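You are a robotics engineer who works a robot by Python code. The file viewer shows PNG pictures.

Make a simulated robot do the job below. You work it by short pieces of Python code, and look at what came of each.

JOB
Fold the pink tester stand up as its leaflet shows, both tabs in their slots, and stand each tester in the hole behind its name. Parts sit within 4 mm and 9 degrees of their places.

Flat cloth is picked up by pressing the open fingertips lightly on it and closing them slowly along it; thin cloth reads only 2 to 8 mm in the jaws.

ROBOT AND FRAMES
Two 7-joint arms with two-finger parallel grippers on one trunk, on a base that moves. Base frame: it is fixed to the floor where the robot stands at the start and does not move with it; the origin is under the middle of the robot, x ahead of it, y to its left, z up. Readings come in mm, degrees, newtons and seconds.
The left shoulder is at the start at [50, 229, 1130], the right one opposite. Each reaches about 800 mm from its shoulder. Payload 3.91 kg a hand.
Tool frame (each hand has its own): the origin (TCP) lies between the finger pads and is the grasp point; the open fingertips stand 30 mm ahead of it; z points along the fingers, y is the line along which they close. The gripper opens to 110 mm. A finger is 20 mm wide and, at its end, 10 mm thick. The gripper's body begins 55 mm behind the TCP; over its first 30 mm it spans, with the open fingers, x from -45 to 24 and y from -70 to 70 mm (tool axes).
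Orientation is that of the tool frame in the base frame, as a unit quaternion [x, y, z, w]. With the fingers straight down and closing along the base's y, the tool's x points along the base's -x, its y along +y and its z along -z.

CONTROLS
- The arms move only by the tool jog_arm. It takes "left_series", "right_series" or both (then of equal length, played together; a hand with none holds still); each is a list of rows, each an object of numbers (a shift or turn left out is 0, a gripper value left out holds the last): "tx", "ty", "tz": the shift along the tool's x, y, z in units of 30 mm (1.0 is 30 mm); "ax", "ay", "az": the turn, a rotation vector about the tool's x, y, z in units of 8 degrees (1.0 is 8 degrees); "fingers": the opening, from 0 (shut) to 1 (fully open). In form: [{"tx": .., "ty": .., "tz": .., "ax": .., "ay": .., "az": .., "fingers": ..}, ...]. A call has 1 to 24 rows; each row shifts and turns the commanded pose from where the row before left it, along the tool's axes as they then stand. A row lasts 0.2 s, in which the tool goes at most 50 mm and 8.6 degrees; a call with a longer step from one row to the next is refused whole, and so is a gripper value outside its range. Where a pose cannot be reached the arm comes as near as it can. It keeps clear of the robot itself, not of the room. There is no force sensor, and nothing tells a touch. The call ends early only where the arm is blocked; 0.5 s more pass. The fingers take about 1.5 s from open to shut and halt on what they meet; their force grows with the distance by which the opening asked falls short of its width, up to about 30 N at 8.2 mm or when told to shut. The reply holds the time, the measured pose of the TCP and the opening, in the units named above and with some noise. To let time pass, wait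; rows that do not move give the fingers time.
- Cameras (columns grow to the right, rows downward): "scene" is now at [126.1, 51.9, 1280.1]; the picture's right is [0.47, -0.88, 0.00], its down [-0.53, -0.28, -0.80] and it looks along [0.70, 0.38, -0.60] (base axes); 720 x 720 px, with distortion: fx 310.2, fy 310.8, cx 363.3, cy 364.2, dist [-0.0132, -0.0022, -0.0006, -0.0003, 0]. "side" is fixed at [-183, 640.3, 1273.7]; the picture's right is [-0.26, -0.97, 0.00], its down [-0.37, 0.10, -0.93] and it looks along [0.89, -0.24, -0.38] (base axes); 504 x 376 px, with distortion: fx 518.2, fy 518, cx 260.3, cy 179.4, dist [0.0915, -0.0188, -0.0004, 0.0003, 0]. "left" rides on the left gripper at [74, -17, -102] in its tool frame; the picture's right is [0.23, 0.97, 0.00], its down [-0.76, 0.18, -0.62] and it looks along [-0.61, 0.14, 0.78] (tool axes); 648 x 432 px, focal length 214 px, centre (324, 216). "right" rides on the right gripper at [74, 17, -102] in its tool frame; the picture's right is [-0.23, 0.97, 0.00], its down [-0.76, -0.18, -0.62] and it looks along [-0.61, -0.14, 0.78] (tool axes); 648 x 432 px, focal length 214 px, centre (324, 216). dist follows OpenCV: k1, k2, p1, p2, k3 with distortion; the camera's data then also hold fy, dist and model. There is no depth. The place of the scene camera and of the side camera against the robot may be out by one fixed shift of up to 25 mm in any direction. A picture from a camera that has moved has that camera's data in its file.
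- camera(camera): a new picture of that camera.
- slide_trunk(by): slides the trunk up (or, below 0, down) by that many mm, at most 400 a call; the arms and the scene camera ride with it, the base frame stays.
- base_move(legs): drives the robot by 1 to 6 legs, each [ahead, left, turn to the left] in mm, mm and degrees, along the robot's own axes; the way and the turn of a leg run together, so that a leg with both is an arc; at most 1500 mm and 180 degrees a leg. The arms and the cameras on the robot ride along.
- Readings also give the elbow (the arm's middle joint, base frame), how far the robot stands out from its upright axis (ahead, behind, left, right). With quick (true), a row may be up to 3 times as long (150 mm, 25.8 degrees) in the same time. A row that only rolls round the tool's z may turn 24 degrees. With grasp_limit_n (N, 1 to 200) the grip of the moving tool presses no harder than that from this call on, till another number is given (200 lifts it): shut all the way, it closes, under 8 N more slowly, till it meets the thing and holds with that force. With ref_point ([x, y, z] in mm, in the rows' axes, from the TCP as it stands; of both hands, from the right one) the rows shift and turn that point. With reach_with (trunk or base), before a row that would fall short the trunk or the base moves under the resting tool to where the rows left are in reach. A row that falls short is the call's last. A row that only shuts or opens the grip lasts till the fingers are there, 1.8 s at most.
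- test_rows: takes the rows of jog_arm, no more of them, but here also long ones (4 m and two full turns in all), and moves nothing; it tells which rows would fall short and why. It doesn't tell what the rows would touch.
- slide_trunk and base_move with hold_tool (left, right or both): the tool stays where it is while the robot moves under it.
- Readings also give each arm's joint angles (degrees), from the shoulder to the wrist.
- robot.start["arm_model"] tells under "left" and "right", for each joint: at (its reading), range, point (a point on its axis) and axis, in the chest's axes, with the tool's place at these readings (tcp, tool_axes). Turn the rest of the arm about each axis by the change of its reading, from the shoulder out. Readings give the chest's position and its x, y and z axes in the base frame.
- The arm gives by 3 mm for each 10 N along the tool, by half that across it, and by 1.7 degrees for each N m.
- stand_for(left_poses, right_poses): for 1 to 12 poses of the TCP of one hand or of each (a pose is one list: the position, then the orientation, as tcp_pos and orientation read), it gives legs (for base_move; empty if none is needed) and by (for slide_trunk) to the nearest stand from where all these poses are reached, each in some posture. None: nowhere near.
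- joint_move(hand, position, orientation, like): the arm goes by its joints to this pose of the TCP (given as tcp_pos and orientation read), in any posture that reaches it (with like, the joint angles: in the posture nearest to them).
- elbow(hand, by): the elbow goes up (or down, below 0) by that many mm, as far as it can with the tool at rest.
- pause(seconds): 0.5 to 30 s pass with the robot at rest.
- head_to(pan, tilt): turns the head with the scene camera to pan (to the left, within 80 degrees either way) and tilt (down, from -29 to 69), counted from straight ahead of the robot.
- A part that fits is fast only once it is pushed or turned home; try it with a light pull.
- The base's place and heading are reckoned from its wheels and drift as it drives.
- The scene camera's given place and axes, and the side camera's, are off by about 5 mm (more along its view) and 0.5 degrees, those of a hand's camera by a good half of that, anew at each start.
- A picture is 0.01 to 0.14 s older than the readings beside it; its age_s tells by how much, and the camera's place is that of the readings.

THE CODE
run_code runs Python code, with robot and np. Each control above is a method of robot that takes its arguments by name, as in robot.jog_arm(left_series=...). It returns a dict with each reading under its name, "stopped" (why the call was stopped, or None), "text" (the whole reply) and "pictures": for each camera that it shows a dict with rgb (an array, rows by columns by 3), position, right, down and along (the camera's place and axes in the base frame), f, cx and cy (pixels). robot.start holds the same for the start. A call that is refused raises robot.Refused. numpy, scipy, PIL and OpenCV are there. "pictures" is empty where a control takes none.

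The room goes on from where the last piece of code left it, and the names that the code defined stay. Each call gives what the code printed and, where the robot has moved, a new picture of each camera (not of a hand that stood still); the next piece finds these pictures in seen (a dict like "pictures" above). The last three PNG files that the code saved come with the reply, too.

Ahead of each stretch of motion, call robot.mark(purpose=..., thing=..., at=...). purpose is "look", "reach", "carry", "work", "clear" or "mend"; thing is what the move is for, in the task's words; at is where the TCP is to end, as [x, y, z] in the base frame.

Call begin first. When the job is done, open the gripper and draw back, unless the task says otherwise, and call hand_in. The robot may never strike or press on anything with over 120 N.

Request:
begin()

```text
The code runs in /workdir/runs/start0.
time_s: 0.0
left_tcp_pos: [392.0, 420.8, 1064.5]
left_orientation: [0.0, 1.0, 0.0, -0.001]
left_gripper_width: 110.0
left_joint angles: [-13.6, 117.2, 16.8, 103.1, 116.1, -85.6, 19.4]
left_elbow: [100.0, 505.9, 1267.8]
right_tcp_pos: [351.7, 24.9, 1072.3]
right_orientation: [0.0, 1.0, 0.0, 0.001]
right_gripper_width: 110.1
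right_joint angles: [104.4, 11.4, -80.4, 101.8, -73.5, 98.9, -87.1]
right_elbow: [346.8, -270.7, 1212.5]
trunk travel left (down, up): [-350.0, 153.0]
robot x, y, heading: [3.3, -0.6, -0.2]
stands out: [437.0, 295.0, 572.0, 323.0]
chest position: [0.2, 0.7, 1129.9]
chest axes: [[1.0, 0.0, 0.0], [0.0, 1.0, 0.0], [0.0, 0.0, 1.0]]
head pan, tilt: [28.2, 36.9]
at 0 s; pictures: scene, right, left, side
```

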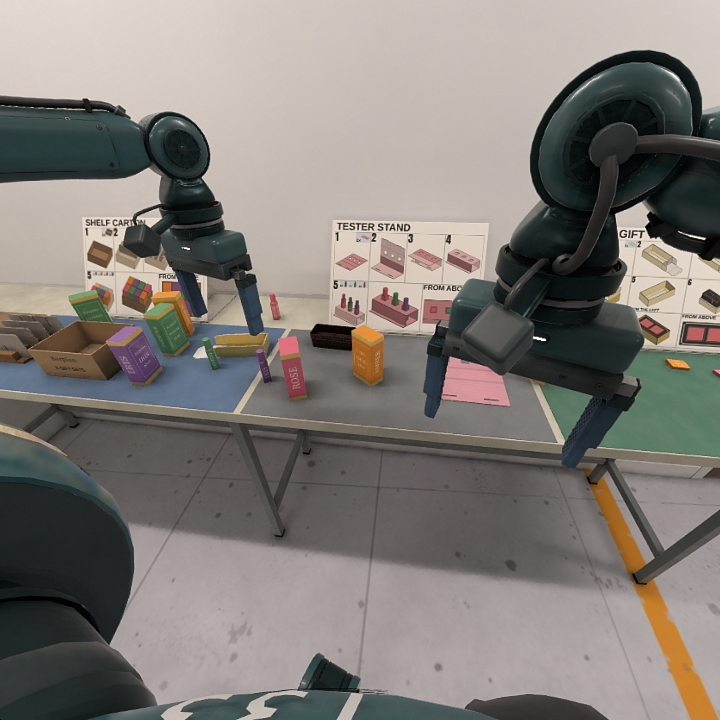

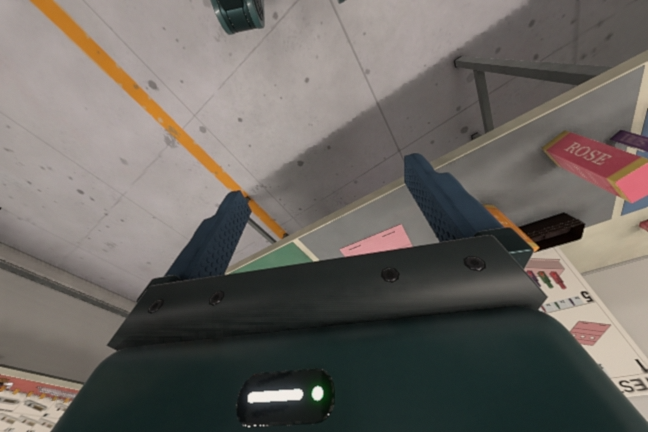

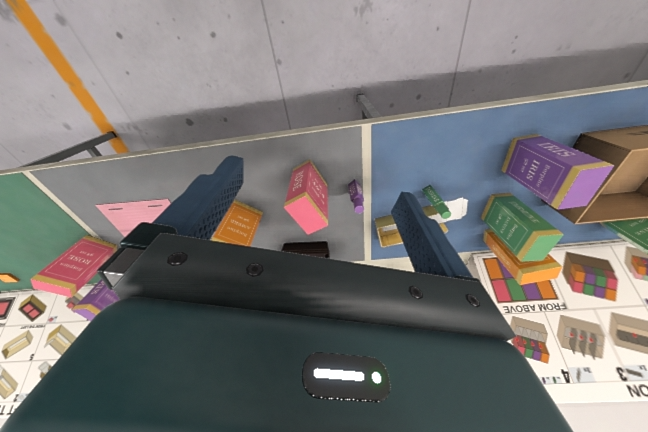

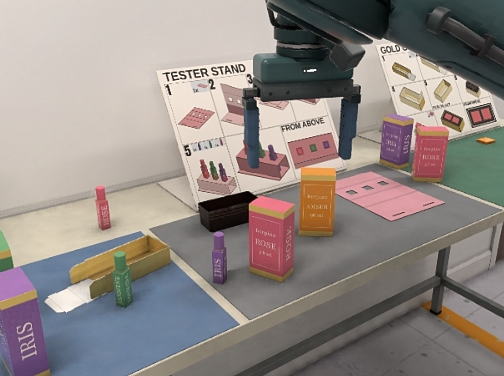

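```python
from PIL import Image
import cv2, json
S=robot.start
print(S.keys())
print(S['text'])
for k,v in S['pictures'].items():
    print(k,{a:(b if a!='rgb' else b.shape) for a,b in v.items()})
print(S['arm_model'])
def crop(p,box,s,name):
    im=Image.fromarray(p['rgb']).crop(box)
    im=im.resize((int(im.width*s),int(im.height*s)),Image.LANCZOS); im.save(name)
crop(S['pictures']['scene'],(320,210,520,420),5,'a.png')
crop(S['pictures']['side'],(140,50,460,260),4,'b.png')
```

```text
dict_keys(['stopped', 'text', 'time_s', 'left_tcp_pos', 'left_orientation', 'left_gripper_width', 'left_joint angles', 'left_elbow', 'right_tcp_pos', 'right_orientation', 'right_gripper_width', 'right_joint angles', 'right_elbow', 'trunk travel left (down, up)', 'robot x, y, heading', 'stands out', 'chest position', 'chest axes', 'head pan, tilt', 'pictures', 'arm_model'])
time_s: 0.0
left_tcp_pos: [392.0, 420.8, 1064.5]
left_orientation: [0.0, 1.0, 0.0, -0.001]
left_gripper_width: 110.0
left_joint angles: [-13.6, 117.2, 16.8, 103.1, 116.1, -85.6, 19.4]
left_elbow: [100.0, 505.9, 1267.8]
right_tcp_pos: [351.7, 24.9, 1072.3]
right_orientation: [0.0, 1.0, 0.0, 0.001]
right_gripper_width: 110.1
right_joint angles: [104.4, 11.4, -80.4, 101.8, -73.5, 98.9, -87.1]
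right_elbow: [346.8, -270.7, 1212.5]
trunk travel left (down, up): [-350.0, 153.0]
robot x, y, heading: [3.3, -0.6, -0.2]
stands out: [437.0, 295.0, 572.0, 323.0]
chest position: [0.2, 0.7, 1129.9]
chest axes: [[1.0, 0.0, 0.0], [0.0, 1.0, 0.0], [0.0, 0.0, 1.0]]
head pan, tilt: [28.2, 36.9]
scene {'position': array([ 126.1,   51.9, 1280.1]), 'right': array([ 0.4729, -0.8811,  0.    ]), 'down': array([-0.5291, -0.284 , -0.7997]), 'along': array([ 0.7046,  0.3782, -0.6004]), 'f': 310.2, 'cx': 363.3, 'cy': 364.2, 'fy': 310.8, 'dist': array([-0.0132, -0.0022, -0.0006, -0.0003,  0.    ]), 'model': 'radial', 'age_s': 0.025, 'rgb': (720, 720, 3)}
right {'position': array([ 276.7,   43.1, 1175. ]), 'right': array([0.2287, 0.9735, 0.0018]), 'down': array([ 0.7609, -0.1799,  0.6233]), 'along': array([ 0.6072, -0.1413, -0.7819]), 'f': 213.8, 'cx': 324.0, 'cy': 216.0, 'age_s': 0.042, 'rgb': (432, 648, 3)}
left {'position': array([ 319.4,  403. , 1166.8]), 'right': array([-2.281e-01,  9.736e-01, -3.000e-04]), 'down': array([0.7612, 0.1785, 0.6236]), 'along': array([ 0.6072,  0.142 , -0.7817]), 'f': 213.8, 'cx': 324.0, 'cy': 216.0, 'age_s': 0.021, 'rgb': (432, 648, 3)}
side {'position': array([-183. ,  640.3, 1273.7]), 'right': array([-0.2609, -0.9654,  0.    ]), 'down': array([-0.3654,  0.0987, -0.9256]), 'along': array([ 0.8936, -0.2415, -0.3785]), 'f': 518.2, 'cx': 260.3, 'cy': 179.4, 'fy': 518.0, 'dist': array([ 0.0915, -0.0188, -0.0004,  0.0003,  0.    ]), 'model': 'radial', 'age_s': 0.063, 'rgb': (376, 504, 3)}
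{'left': {'at': [-13.57, 117.21, 16.82, 103.12, 116.1, -85.62, 19.41], 'range': [[-66.0, 170.0], [-23.0, 147.0], [-147.0, 147.0], [2.0, 144.0], [-164.0, 164.0], [-115.0, 115.0], [-172.0, 172.0]], 'point': [[50.0, 164.6, 0.0], [50.0, 229.0, 0.0], [60.0, 311.7, 41.3], [103.1, 502.1, 138.3], [200.0, 487.0, 139.8], [391.9, 419.5, 124.3], [391.9, 419.5, 69.3]], 'axis': [[0.0, -1.0, 0.0], [0.9721, 0.0, -0.2346], [-0.1073, -0.8894, -0.4445], [0.0815, 0.4377, -0.8954], [-0.9406, 0.3308, 0.076], [-0.3317, -0.9434, -0.0001], [-0.0004, 0.0001, 1.0]], 'slides': [False, False, False, False, False, False, False], 'tcp': [391.9, 419.5, -65.7], 'tool_axes': [[-1.0, -0.0006, -0.0004], [-0.0006, 1.0, -0.0001], [0.0004, -0.0001, -1.0]]}, 'right': {'at': [104.39, 11.42, -80.42, 101.82, -73.46, 98.91, -87.08], 'range': [[-66.0, 170.0], [-23.0, 147.0], [-147.0, 147.0], [2.0, 144.0], [-164.0, 164.0], [-115.0, 115.0], [-172.0, 172.0]], 'point': [[50.0, -164.6, 0.0], [50.0, -229.0, 0.0], [138.3, -247.4, 22.7], [347.3, -271.0, 79.7], [361.7, -176.2, 100.3], [351.5, 25.0, 132.0], [351.5, 25.1, 77.0]], 'axis': [[0.0, -1.0, 0.0], [0.2486, 0.0, -0.9686], [0.9494, -0.198, 0.2436], [-0.277, -0.1632, 0.9469], [-0.0499, 0.9866, 0.1554], [-0.9987, -0.0504, -0.0002], [0.0002, 0.0005, -1.0]], 'slides': [False, False, False, False, False, False, False], 'tcp': [351.5, 25.1, -58.0], 'tool_axes': [[-1.0, 0.0005, -0.0002], [0.0005, 1.0, 0.0005], [0.0002, 0.0005, -1.0]]}}
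at 0 s; pictures: a.png, b.png
```

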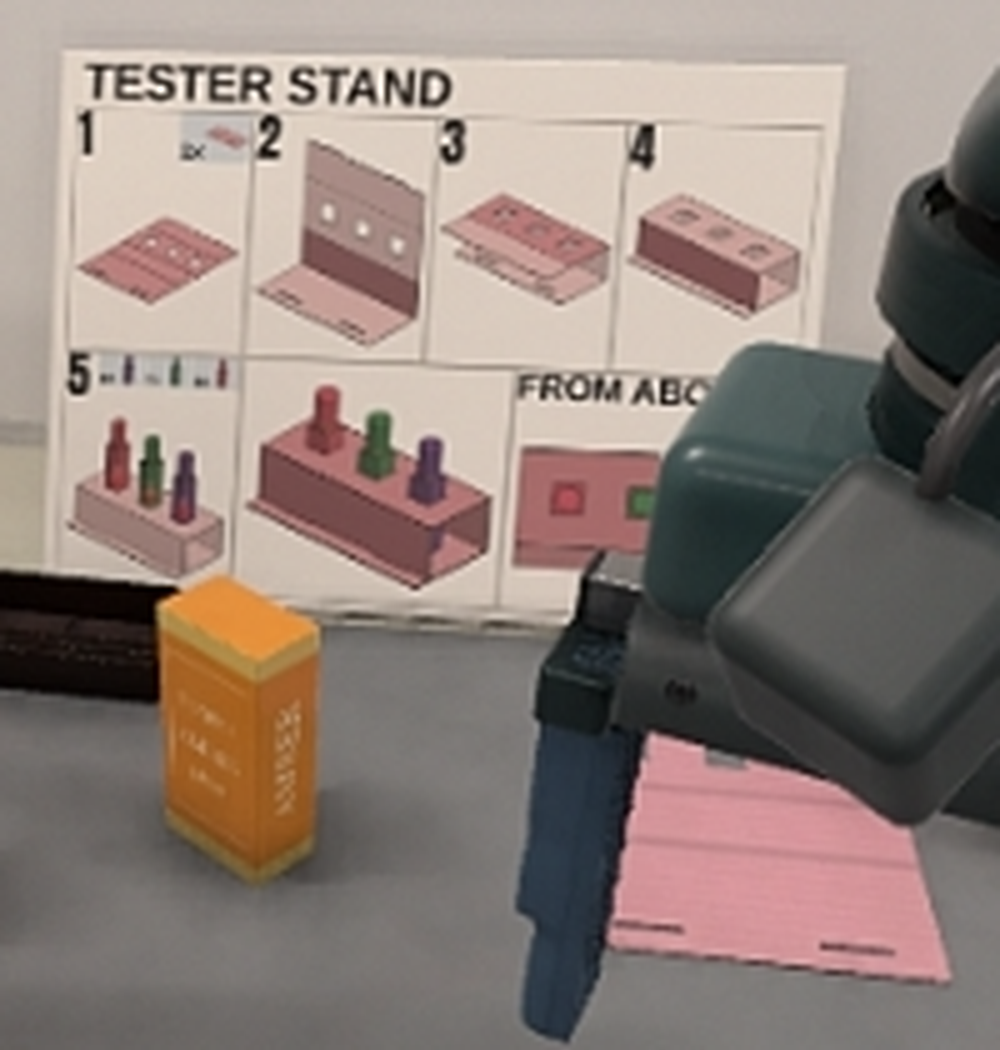

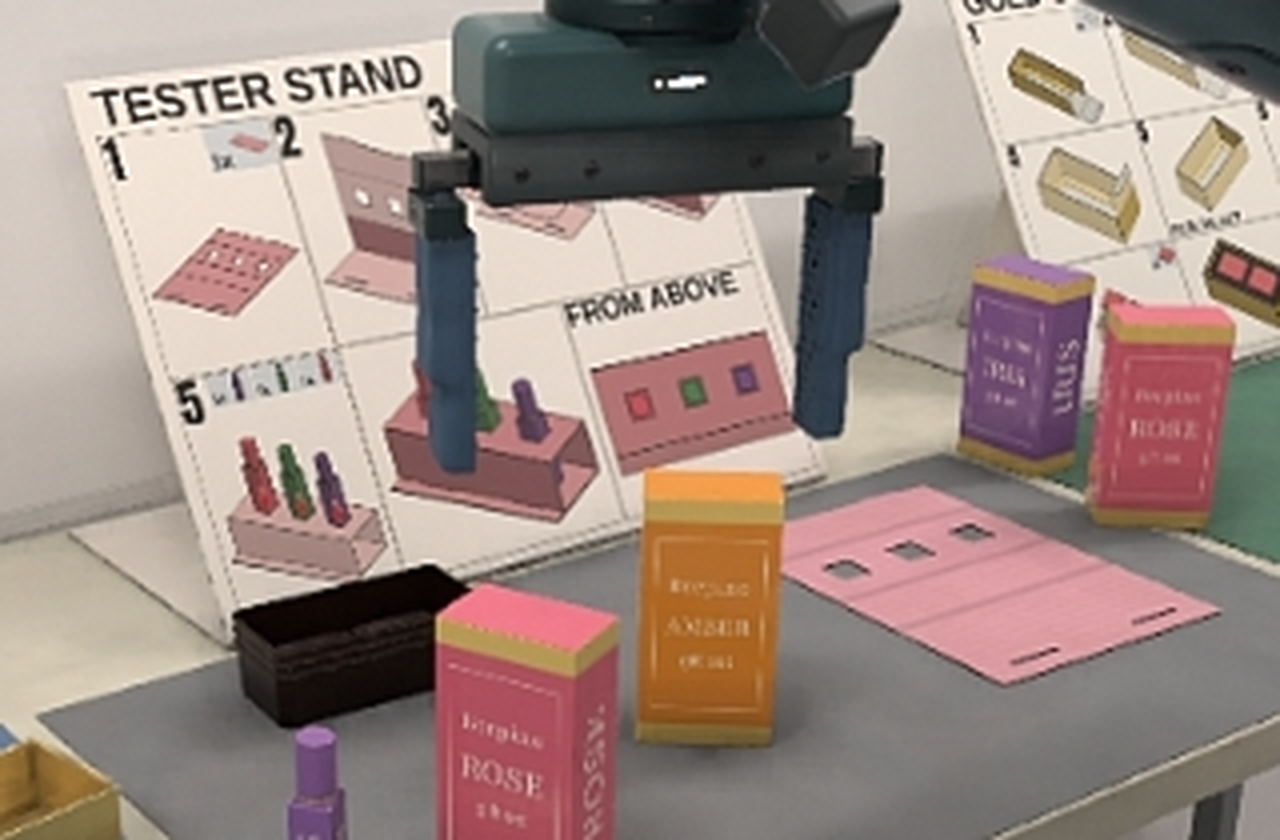

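```python
from scipy.spatial.transform import Rotation as Rot
def Kd(p):
    K=np.array([[p['f'],0,p['cx']],[0,p.get('fy',p['f']),p['cy']],[0,0,1.]])
    return K,np.array(p.get('dist',np.zeros(5)),float)
def Rc(p):
    M=np.array([p['right'],p['down'],p['along']],float).T
    U,_,Vt=np.linalg.svd(M); return U@Vt
def ray(p,uv):
    K,d=Kd(p)
    n=cv2.undistortPoints(np.array([[uv]],float),K,d)[0,0]
    v=Rc(p)@np.array([n[0],n[1],1.]); return np.array(p['position'],float),v/np.linalg.norm(v)
def onz(p,uv,z):
    o,v=ray(p,uv); return o+v*(z-o[2])/v[2]
def proj(p,P):
    K,d=Kd(p); P=np.atleast_2d(np.array(P,float))
    c=(P-np.array(p['position']))@Rc(p)
    return cv2.projectPoints(c,np.zeros(3),np.zeros(3),K,d)[0][:,0]
def tri(*obs):
    A=np.zeros((3,3));b=np.zeros(3);rs=[]
    for p,uv in obs:
        o,v=ray(p,uv);M=np.eye(3)-np.outer(v,v);A+=M;b+=M@o;rs.append((o,M))
    X=np.linalg.solve(A,b)
    return X,[round(float(np.linalg.norm(M@(X-o))),1) for o,M in rs]
from PIL import ImageDraw
def zoom(p,box,s,name,step=10,pts=None,gain=1.0):
    a=np.clip(p['rgb'].astype(float)*gain,0,255).astype(np.uint8)
    im=Image.fromarray(a).crop(box)
    im=im.resize((int(im.width*s),int(im.height*s)),Image.BICUBIC)
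    d=ImageDraw.Draw(im)
    for x in range((box[0]//step+1)*step,box[2],step):
        X=(x-box[0]+.5)*s; d.line([X,0,X,8],fill=(255,255,0)); d.text((X+2,8),str(x),fill=(255,255,0))
    for y in range((box[1]//step+1)*step,box[3],step):
        Y=(y-box[1]+.5)*s; d.line([0,Y,8,Y],fill=(255,255,0)); d.text((10,Y-5),str(y),fill=(255,255,0))
    if pts is not None:
        for u,v in pts:
            X=(u-box[0]+.5)*s;Y=(v-box[1]+.5)*s
            d.line([X-5,Y,X+5,Y],fill=(0,255,255));d.line([X,Y-5,X,Y+5],fill=(0,255,255))
    if name: im.save(name)
    return im
P0=S['pictures']
np.set_printoptions(precision=1,suppress=True)
zoom(P0['side'],(325,155,455,230),9,'a.png')
zoom(P0['left'],(20,180,200,310),6,'b.png')
zoom(P0['scene'],(180,280,330,420),7,'c.png')
```

```text
at 0 s; pictures: a.png, b.png, c.png
```

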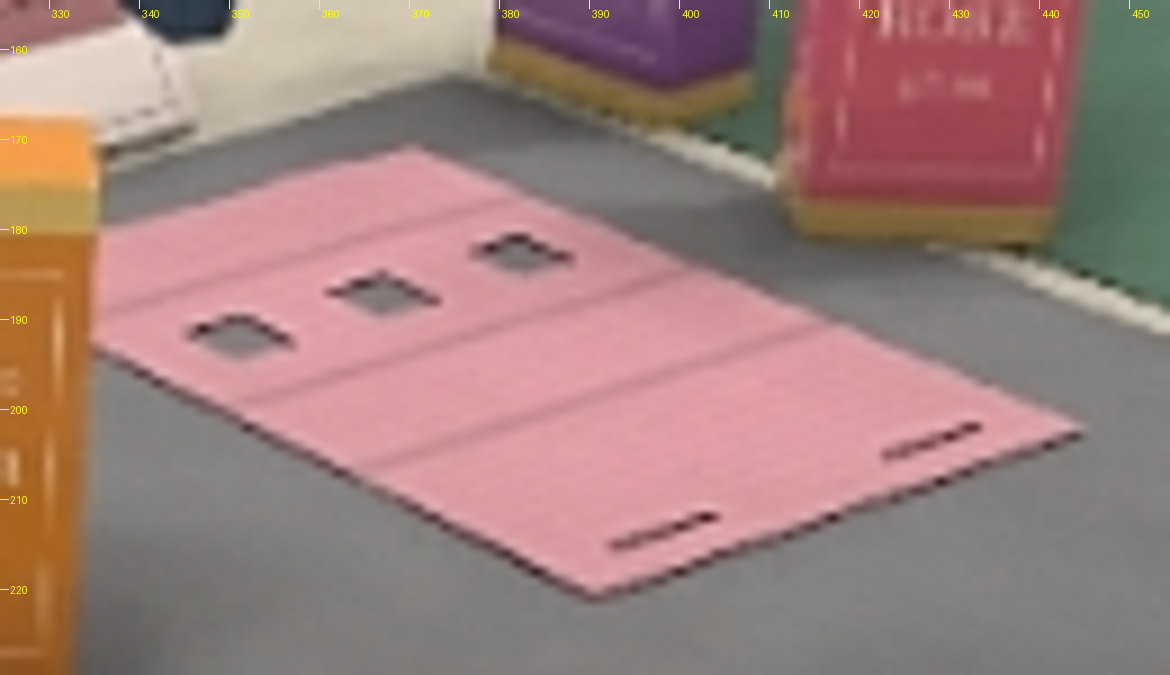

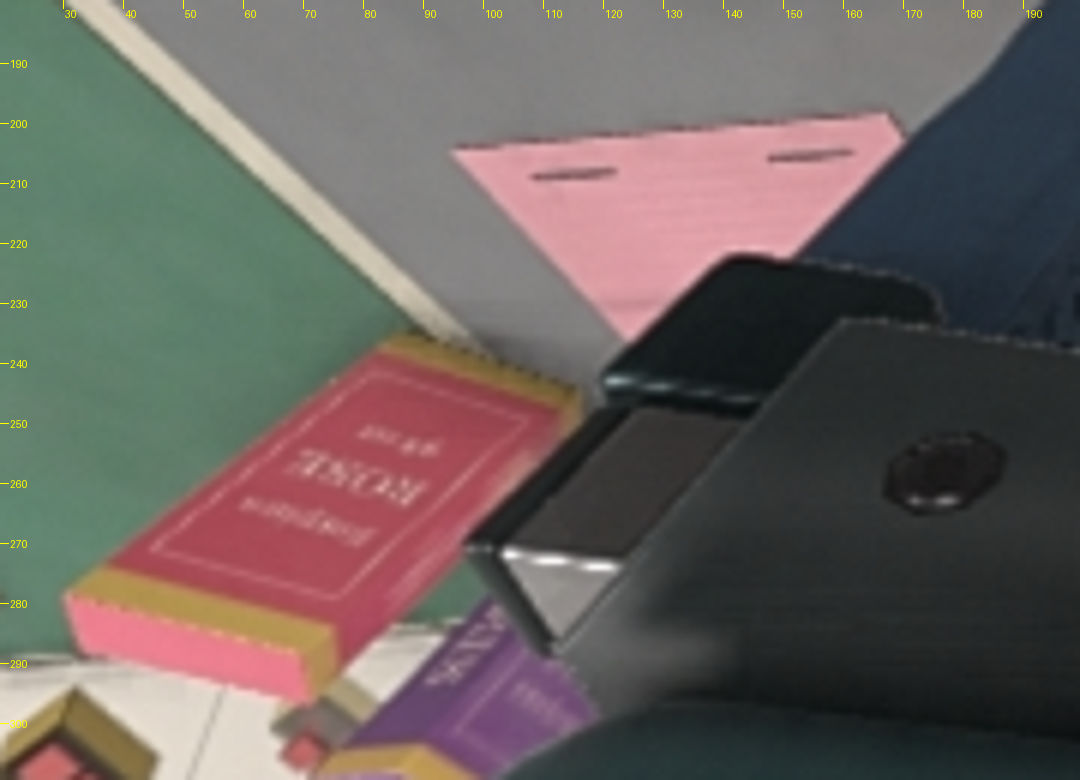

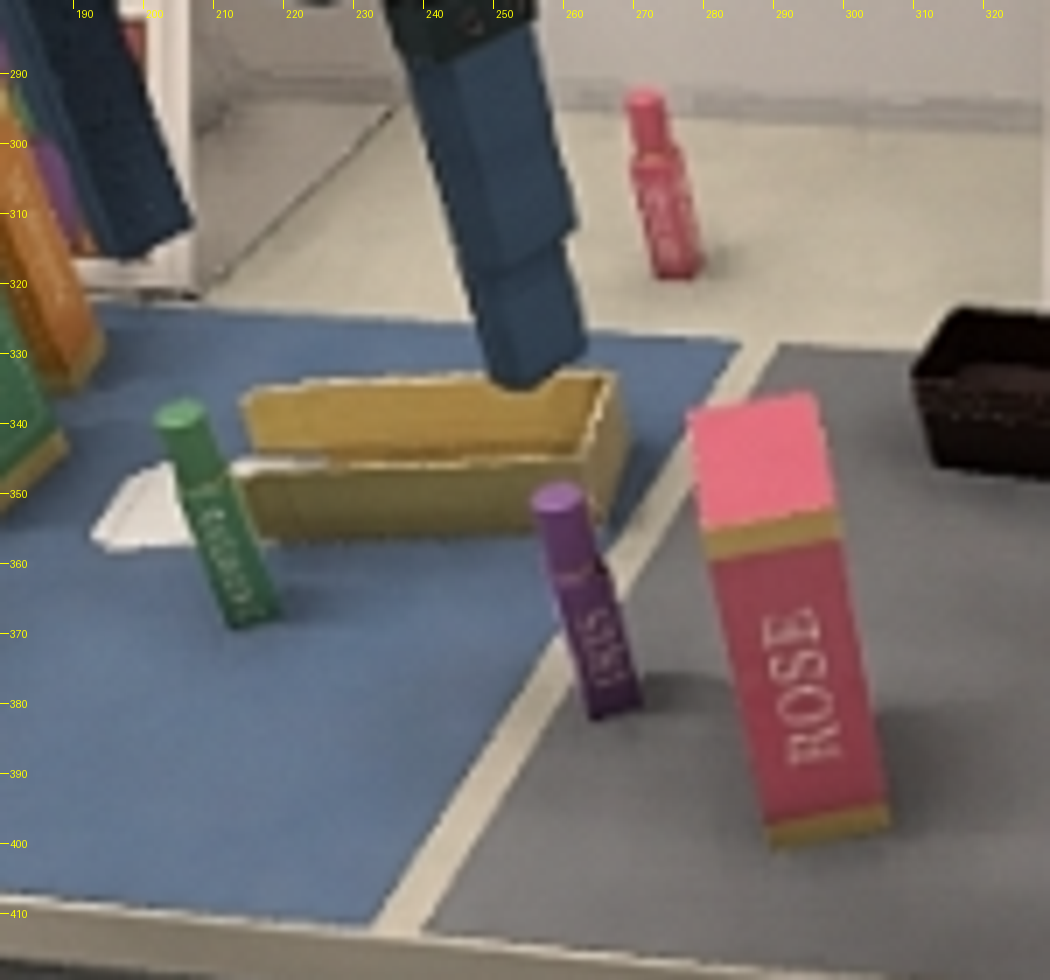

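```python
zoom(P0['scene'],(430,345,530,420),10,'a.png')
zoom(P0['right'],(325,210,425,270),10,'b.png')
zoom(P0['left'],(270,110,490,270),5,'c.png')
```

```text
at 0 s; pictures: a.png, b.png, c.png
```

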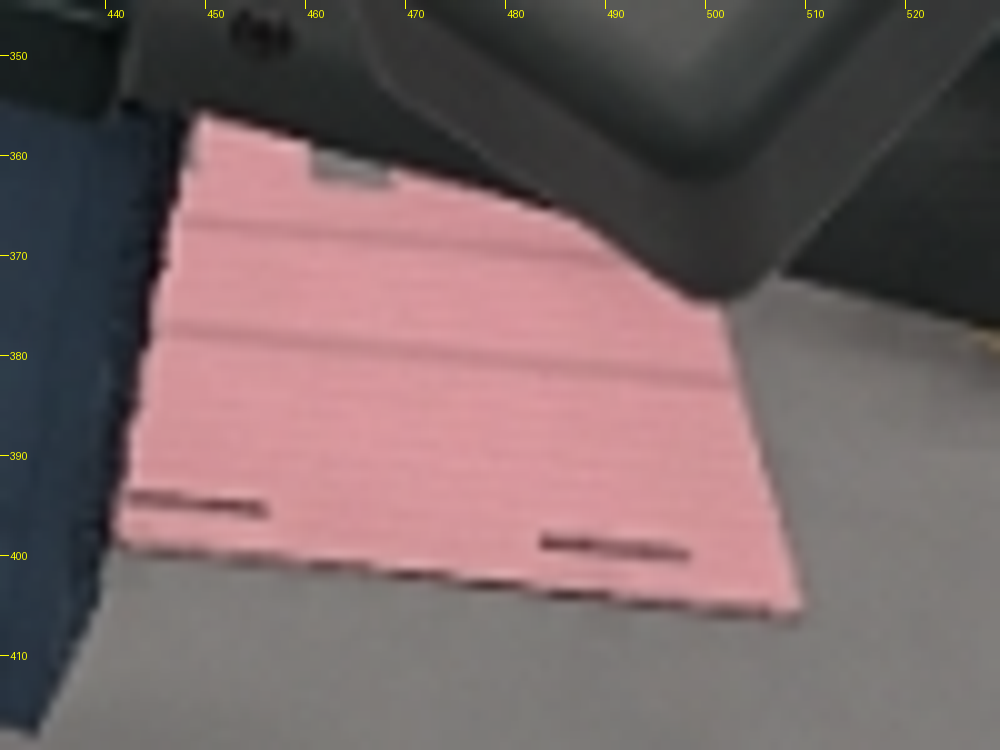

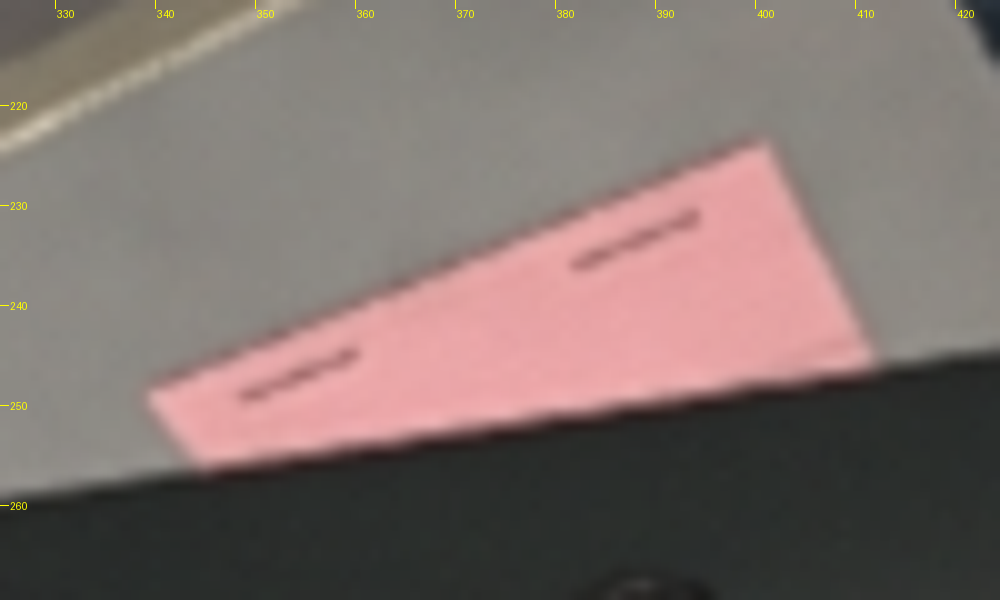

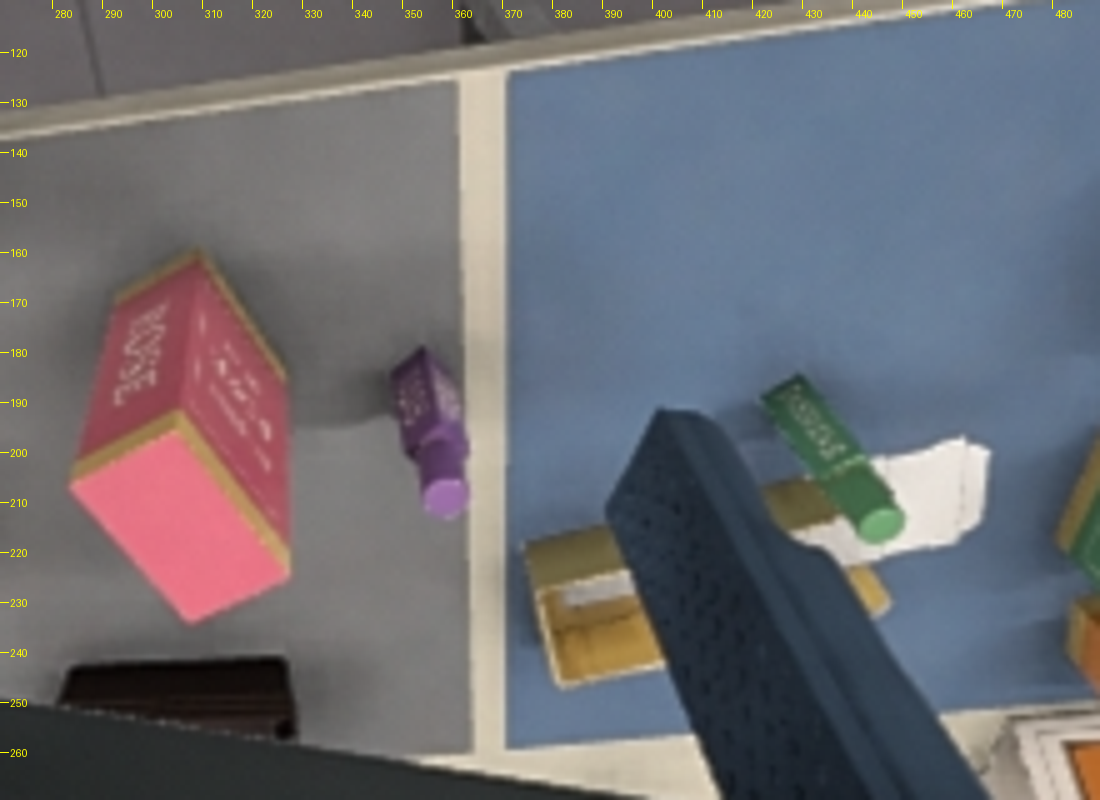

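```python
sc,sd,L,R=P0['scene'],P0['side'],P0['left'],P0['right']
obs={
'NR':[(sc,(509.8,405.5)),(sd,(445,202.2)),(L,(94.5,204.2)),(R,(339,248.7))],
'NL':[(sd,(390.5,220.5)),(L,(167.7,198.3)),(R,(401,223.3))],
'slotR_r':[(sc,(498.5,400)),(sd,(433.7,201.8)),(L,(108,209)),(R,(348.5,249.5))],
'slotR_l':[(sc,(483.5,398.6)),(sd,(422.5,205.3)),(L,(122,208)),(R,(360.3,244.6))],
'slotL_r':[(sc,(456.3,395.4)),(sd,(404.3,211.7)),(L,(147.5,206)),(R,(381.6,236.1))],
'slotL_l':[(sd,(392,215.4)),(L,(161.7,204.8)),(R,(394.4,231))],
'iris_top':[(sc,(259.3,350.3)),(L,(358.5,209)),(sd,(218.7,234))],
'green_top':[(sc,(205.3,338.5)),(L,(445.7,214.3)),(sd,(120,254.5))],
'rose_top':[(sc,(271.7,293.3)),(sd,(100,187.5))],
}
for k,o in obs.items():
    print(k,*tri(*o))
    if len(o)==4 or k in('NL','slotL_l'):
        print('    hands',*tri(*o[-2:]))
```

```text
NR [684.4  -3.5 807.4] [10.7, 5.6, 5.8, 11.2]
    hands [687.7 -12.7 794.7] [0.8, 0.8]
NL [633.9 147.3 803.2] [9.5, 3.3, 6.4]
    hands [633.6 144.2 797.3] [0.9, 0.9]
slotR_r [690.8  19.9 808.2] [10.4, 5.0, 5.6, 10.9]
    hands [695.1  10.9 795.4] [0.5, 0.5]
slotR_l [681.3  50.5 807.7] [9.6, 6.1, 5.4, 10.7]
    hands [683.2  43.  796.8] [1.0, 1.0]
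slotL_r [662.2 104.6 808.7] [10.1, 4.9, 5.2, 10.7]
    hands [665.2  97.6 796.7] [0.8, 0.8]
slotL_l [655.2 131.8 802.5] [9.7, 3.7, 6.2]
    hands [654.2 128.4 797.6] [0.7, 0.7]
iris_top [509.4 512.4 895.6] [4.5, 10.1, 6.4]
green_top [489.4 659.4 892.5] [5.6, 10.7, 5.5]
rose_top [752.4 695.  896.1] [2.0, 2.0]
at 0 s; pictures: none, as the robot has not moved
```

```python
from scipy.optimize import least_squares
def shifted(p,s):
    q=dict(p);q['position']=np.array(p['position'])+s;return q
keys=list(obs)
X0=np.array([tri(*obs[k])[0] for k in keys])
def camadj(p,dt,dr):
    q=dict(p);q['position']=np.array(p['position'])+dt
    M=Rot.from_rotvec(np.radians(dr)).as_matrix()@Rc(p)
    q['right'],q['down'],q['along']=M.T;return q
cams=[sc,sd,L,R]
def res(x):
    s=x[:3];c=x[3:27].reshape(4,6);X=x[27:].reshape(-1,3);r=[]
    cs=[camadj(p,c[i,:3]+(s if i<2 else 0),c[i,3:]) for i,p in enumerate(cams)]
    for k,Xk in zip(keys,X):
        for p,uv in obs[k]:
            i=[j for j in range(4) if cams[j] is p][0]
            r+=list((proj(cs[i],Xk)[0]-uv)/0.5)
    r+=list(s/15)
    for i in range(4):
        r+=list(c[i,:3]/(3 if i<2 else 1.7))+list(c[i,3:]/(0.3 if i<2 else 0.18))
    r+=list((X[:6,2]-X[:6,2].mean())/0.2)
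    return np.array(r)
sol=least_squares(res,np.r_[np.zeros(27),X0.ravel()])
print(sol.cost,sol.x[:3]);print(np.round(sol.x[3:27].reshape(4,6),2).tolist())
for k,X in zip(keys,sol.x[27:].reshape(-1,3)):print(k,X)
s=sol.x[:3];c=sol.x[3:27].reshape(4,6)
sc2=camadj(sc,s+c[0,:3],c[0,3:]);sd2=camadj(sd,s+c[1,:3],c[1,3:])
zt=sol.x[27:].reshape(-1,3)[:6,2].mean()
for n,uv in dict(NR=(445,202.2),NL=(390.5,220.5),c1R=(416.5,190.2),c1L=(364,206.7),c2R=(402,184),c2L=(350,199.6),c3R=(383,176.6),FR=(370.5,170.5),h1=(351.3,191.8),h2=(367.2,187.2),h3=(382.5,182.7)).items():
    print(n,onz(sd2,uv,zt))
for uv in [(20,392),(240,415),(420,434),(560,446),(715,458)]:print('edge',onz(sc2,uv,zt-2))
for uv in [(333,331),(484,336)]:print('leaflet',onz(sc2,uv,zt-2))
```

```text
6.680821802589895 [ -2.9 -10.5 -14. ]
[[0.91, -0.3, -0.49, 0.13, 0.23, -0.23], [-1.02, -0.12, -0.07, -0.08, -0.13, 0.0], [-0.8, -0.1, 0.09, -0.12, 0.01, -0.06], [0.84, 0.23, 0.09, 0.01, -0.07, 0.04]]
NR [684.  -10.6 799.6]
NL [632.1 143.8 799.6]
slotR_r [691.1  12.6 799.6]
slotR_l [681.1  43.4 799.6]
slotL_r [662.7  97.5 799.6]
slotL_l [652.9 128.4 799.6]
iris_top [511.9 506.5 882. ]
green_top [489.1 653.  882. ]
rose_top [752.9 683.8 881. ]
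NR [682.7  -9.2 799.6]
NL [633.5 142.6 799.6]
c1R [755.2  14.1 799.6]
c1L [705.3 164.5 799.6]
c2R [795.8  26.8 799.6]
c2L [745.8 177.7 799.6]
c3R [848.7  46.9 799.6]
FR [893.3  57.2 799.6]
h1 [784.  157.4 799.6]
h2 [799.  111.8 799.6]
h3 [814.4  65.9 799.6]
edge [211.  980.3 797.6]
edge [398.6 477.7 797.6]
edge [524.5 132.  797.6]
edge [ 618.1 -109.   797.6]
edge [ 717.8 -362.6  797.6]
leaflet [771.5 487.5 797.6]
leaflet [947.8  92.  797.6]
at 0 s; pictures: none, as the robot has not moved
```

```python
L2=camadj(L,c[2,:3],c[2,3:]);R2=camadj(R,c[3,:3],c[3,3:])
ZT=797.5
yaw=np.radians(18.5);ex=np.array([np.cos(yaw),np.sin(yaw),0]);ey=np.array([-np.sin(yaw),np.cos(yaw),0]);ez=np.array([0,0,1.])
O=np.array([730.3,89.3,ZT]);RB=np.array([ex,ey,ez]).T
toB=lambda P:(np.array(P)-O)@RB
print('robot',toB([0,0,0]))
print('wheel',onz(R2,(240,33),60),onz(R2,(240,33),100),onz(sc2,(320,655),100))
print('legs',toB(onz(sc2,(280,536),0)),toB(onz(sc2,(640,582),0)),toB(onz(R2,(457,62),0)))
for n,uvs in dict(rose=[(412.5,180.5),(441.5,181.5)],iris=[(379,162.5),(398,168.5),(408,164.5)],amber=[(299,235.5),(333,236)],rose2=[(250,273),(279,284),(293,274)],tray=[(201,224),(211,232),(250,222)],leaf=[(197,212),(346,169)]).items():
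    print(n,[toB(onz(sd2,uv,ZT)) for uv in uvs])
print('amber',[toB(onz(sc2,uv,ZT)) for uv in [(353.5,375),(371,386.5),(383,381)]])
print('rose L',[toB(onz(L2,uv,ZT)) for uv in [(84,235),(116,246)]])
print('leaf top',toB(tri((sc2,(332.5,220)),(sd2,(156.5,71)))[0]))
print('amber top',toB(tri((sc2,(364.5,325)),(sd2,(301,167.5)))[0]))
print('edge',[toB(onz(sc2,uv,ZT)) for uv in [(240,415),(420,434),(560,446)]])
zoom(sc,(410,320,660,480),4,'a.png',20)
zoom(sd,(230,50,380,180),7,'b.png')
```

```text
robot [-720.9  147.  -797.5]
wheel [ 165.6 -269.7   60. ] [ 169.6 -258.5  100. ] [235.8 242.8 100. ]
legs [ -91.9  566.3 -797.5] [ -42.3 -751.  -797.5] [ -80.2  577.3 -797.5]
rose [array([  47.1, -120.6,    0. ]), array([   6.2, -171.2,    0. ])]
iris [array([ 177.5, -145.1,    0. ]), array([ 120.7, -152.5,    0. ]), array([ 126.7, -194.8,    0. ])]
amber [array([-22.7, 266.9,   0. ]), array([-59. , 215.2,   0. ])]
rose2 [array([-80.6, 412.6,   0. ]), array([-132.7,  391.5,    0. ]), array([-121.8,  355.7,    0. ])]
tray [array([120.6, 397.6,   0. ]), array([ 80.5, 397.4,   0. ]), array([ 74.9, 313.3,   0. ])]
leaf [array([173.2, 379.4,   0. ]), array([189.2, -43.2,   0. ])]
amber [array([-24.7, 266.8,   0. ]), array([-59.2, 219.4,   0. ]), array([-35.5, 194.5,   0. ])]
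rose L [array([   7.1, -175.9,    0. ]), array([  49.6, -126. ,    0. ])]
leaf top [314.  385.8 267.2]
amber top [  5.4 244.9 122.2]
edge [array([-191.2,  473.6,    0. ]), array([-181.5,  105.8,    0. ]), array([-169.2, -152.5,    0. ])]
at 0 s; pictures: a.png, b.png
```

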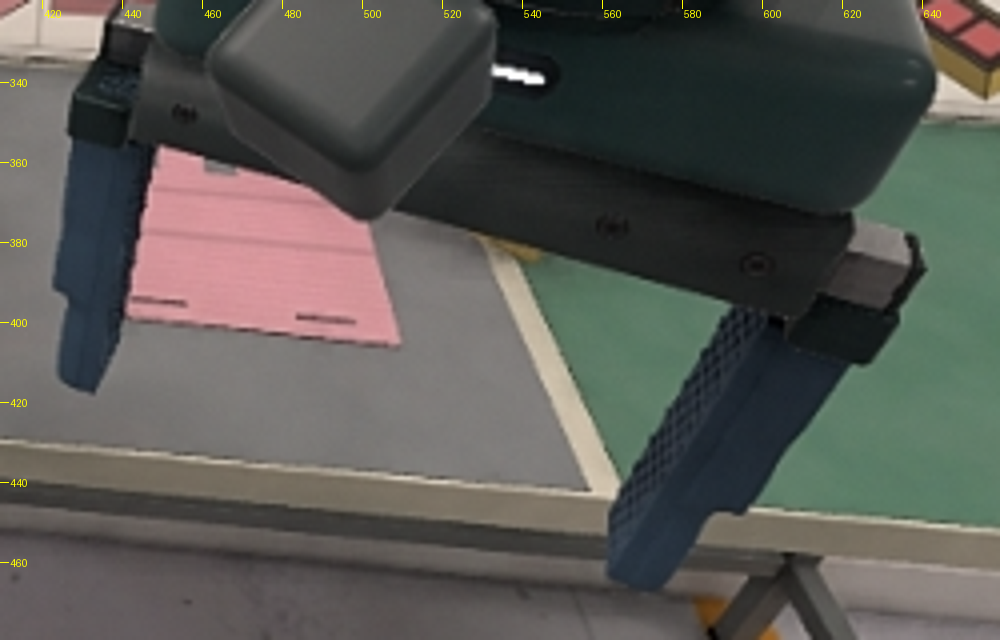

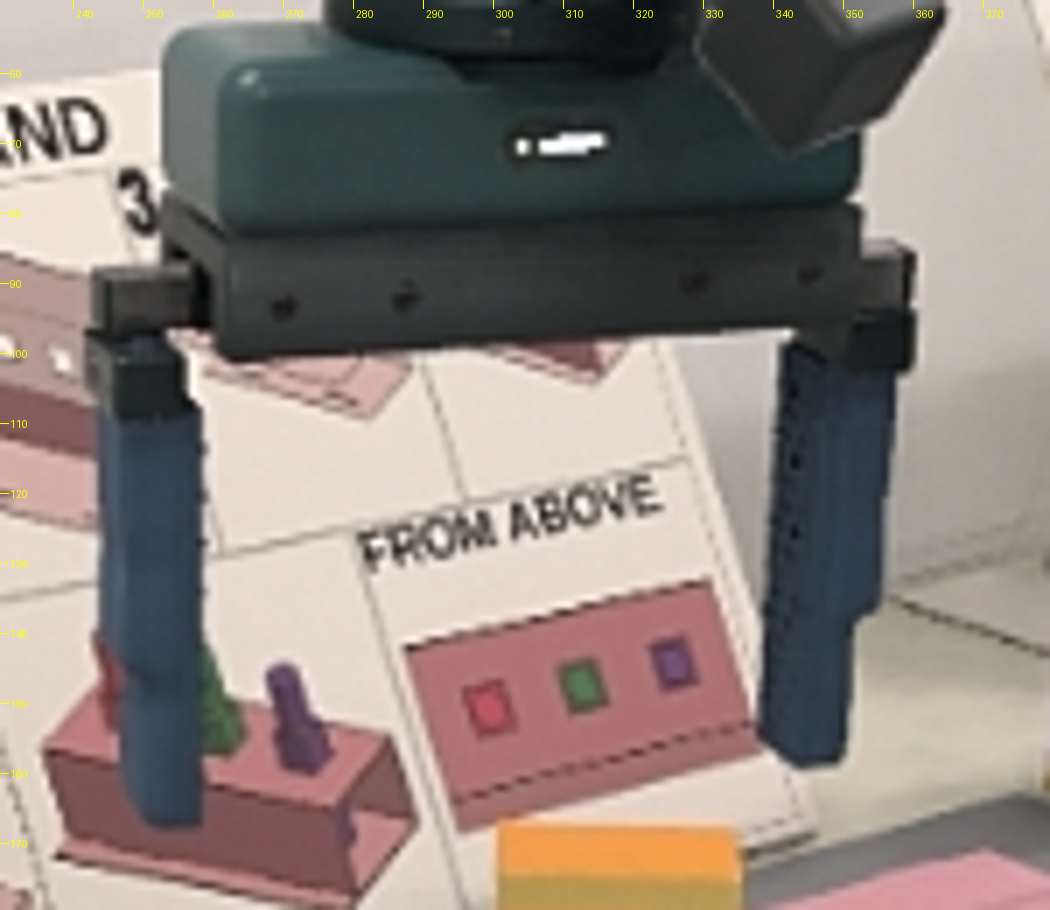

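```python
def leg_to(cur,tgt):
    h=np.radians(cur[2]);d=np.array(tgt[:2])-np.array(cur[:2])
    d=np.array([[np.cos(h),np.sin(h)],[-np.sin(h),np.cos(h)]])@d
    th=np.radians(tgt[2]-cur[2])
    V=np.eye(2) if abs(th)<1e-4 else np.array([[np.sin(th),-(1-np.cos(th))],[1-np.cos(th),np.sin(th)]])/th
    a=np.linalg.solve(V,d);return [float(a[0]),float(a[1]),float(np.degrees(th))]
tg=O-460*ex
lg=leg_to(S['robot x, y, heading'],[tg[0],tg[1],18.5]);print(lg)
robot.mark(purpose='reach',thing='pink tester stand',at=[float(v) for v in O+RB@[-68,421,267]])
r=robot.base_move(legs=[lg]);print(r['text'])
r=robot.head_to(pan=5,tilt=50);print(r['text'])
```

```text
[279.3949266653693, -102.03741278497834, 18.7]
time_s: 2.3
left_tcp_pos: [525.4, 468.7, 1064.3]
left_orientation: [-0.166, 0.986, 0.0, 0.0]
left_gripper_width: 110.0
left_joint angles: [-13.6, 117.2, 16.8, 103.1, 116.1, -85.6, 19.4]
left_elbow: [226.3, 452.0, 1266.4]
right_tcp_pos: [617.0, 83.8, 1072.1]
right_orientation: [-0.165, 0.986, 0.0, 0.0]
right_gripper_width: 110.1
right_joint angles: [104.4, 11.4, -80.4, 101.8, -73.5, 98.9, -87.1]
right_elbow: [706.7, -196.4, 1210.8]
trunk travel left (down, up): [-350.0, 153.0]
robot x, y, heading: [291.0, -54.6, 19.2]
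stands out: [437.0, 295.0, 572.0, 323.0]
chest position: [292.9, -56.2, 1129.8]
chest axes: [[0.9451, 0.3269, -0.0003], [-0.3269, 0.9451, 0.0001], [0.0003, 0.0, 1.0]]
head pan, tilt: [28.2, 36.9]
time_s: 3.6
left_tcp_pos: [525.6, 468.7, 1064.4]
left_orientation: [-0.166, 0.986, 0.0, 0.0]
left_gripper_width: 110.0
left_joint angles: [-13.6, 117.2, 16.8, 103.1, 116.1, -85.6, 19.4]
left_elbow: [227.3, 450.4, 1268.1]
right_tcp_pos: [617.3, 83.8, 1072.3]
right_orientation: [-0.165, 0.986, 0.0, 0.0]
right_gripper_width: 110.1
right_joint angles: [104.4, 11.4, -80.4, 101.8, -73.5, 98.9, -87.1]
right_elbow: [706.7, -196.4, 1210.8]
trunk travel left (down, up): [-350.0, 153.0]
robot x, y, heading: [291.5, -54.6, 19.2]
stands out: [437.0, 295.0, 572.0, 323.0]
chest position: [293.1, -56.2, 1129.8]
chest axes: [[0.945, 0.3271, 0.0], [-0.3271, 0.945, 0.0], [0.0, 0.0, 1.0]]
head pan, tilt: [5.0, 50.1]
at 4 s; pictures: scene, right, left, side
```

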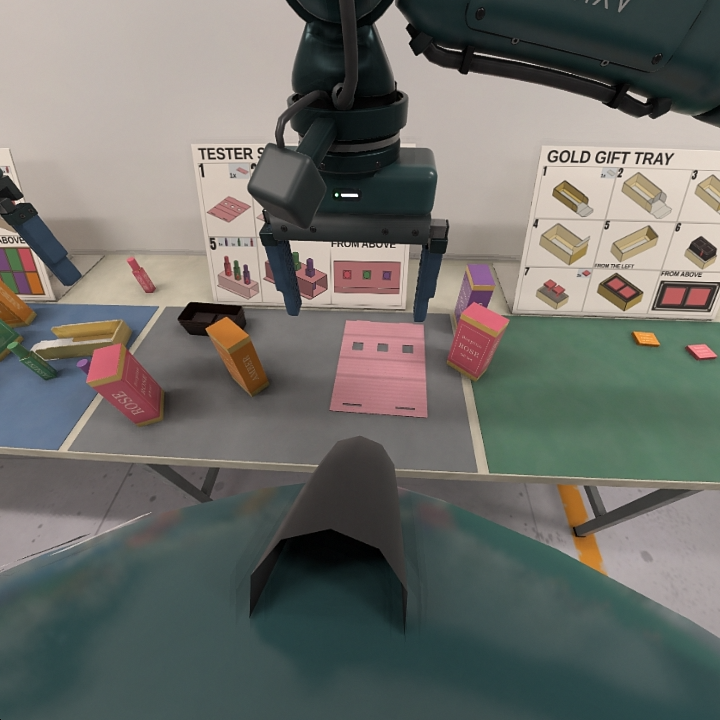

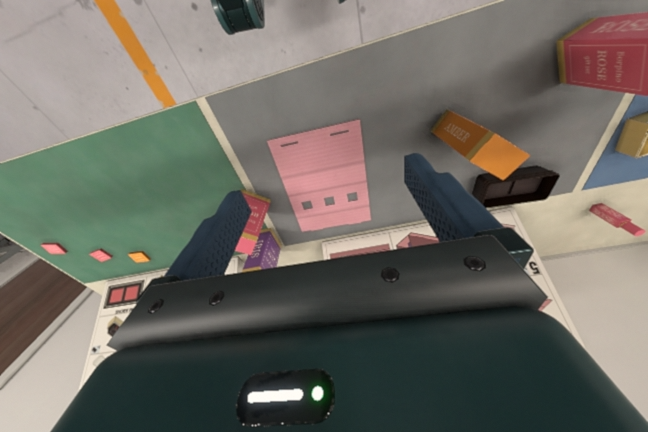

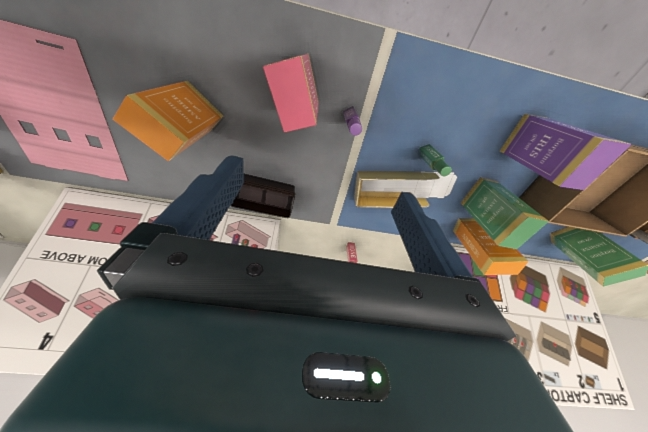

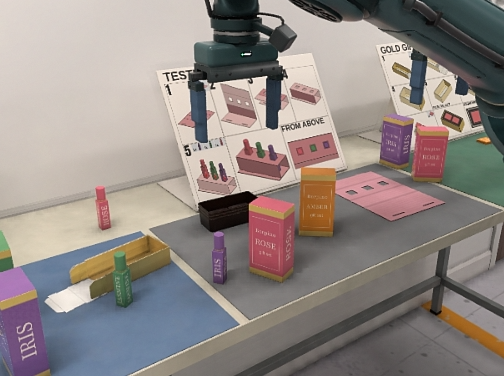

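```python
P1=dict(seen)
zoom(P1['scene'],(320,310,440,425),9,'a.png')
zoom(P1['right'],(258,112,382,240),8,'b.png')
zoom(P1['left'],(0,10,150,190),6,'c.png')
```

```text
at 4 s; pictures: a.png, b.png, c.png
```

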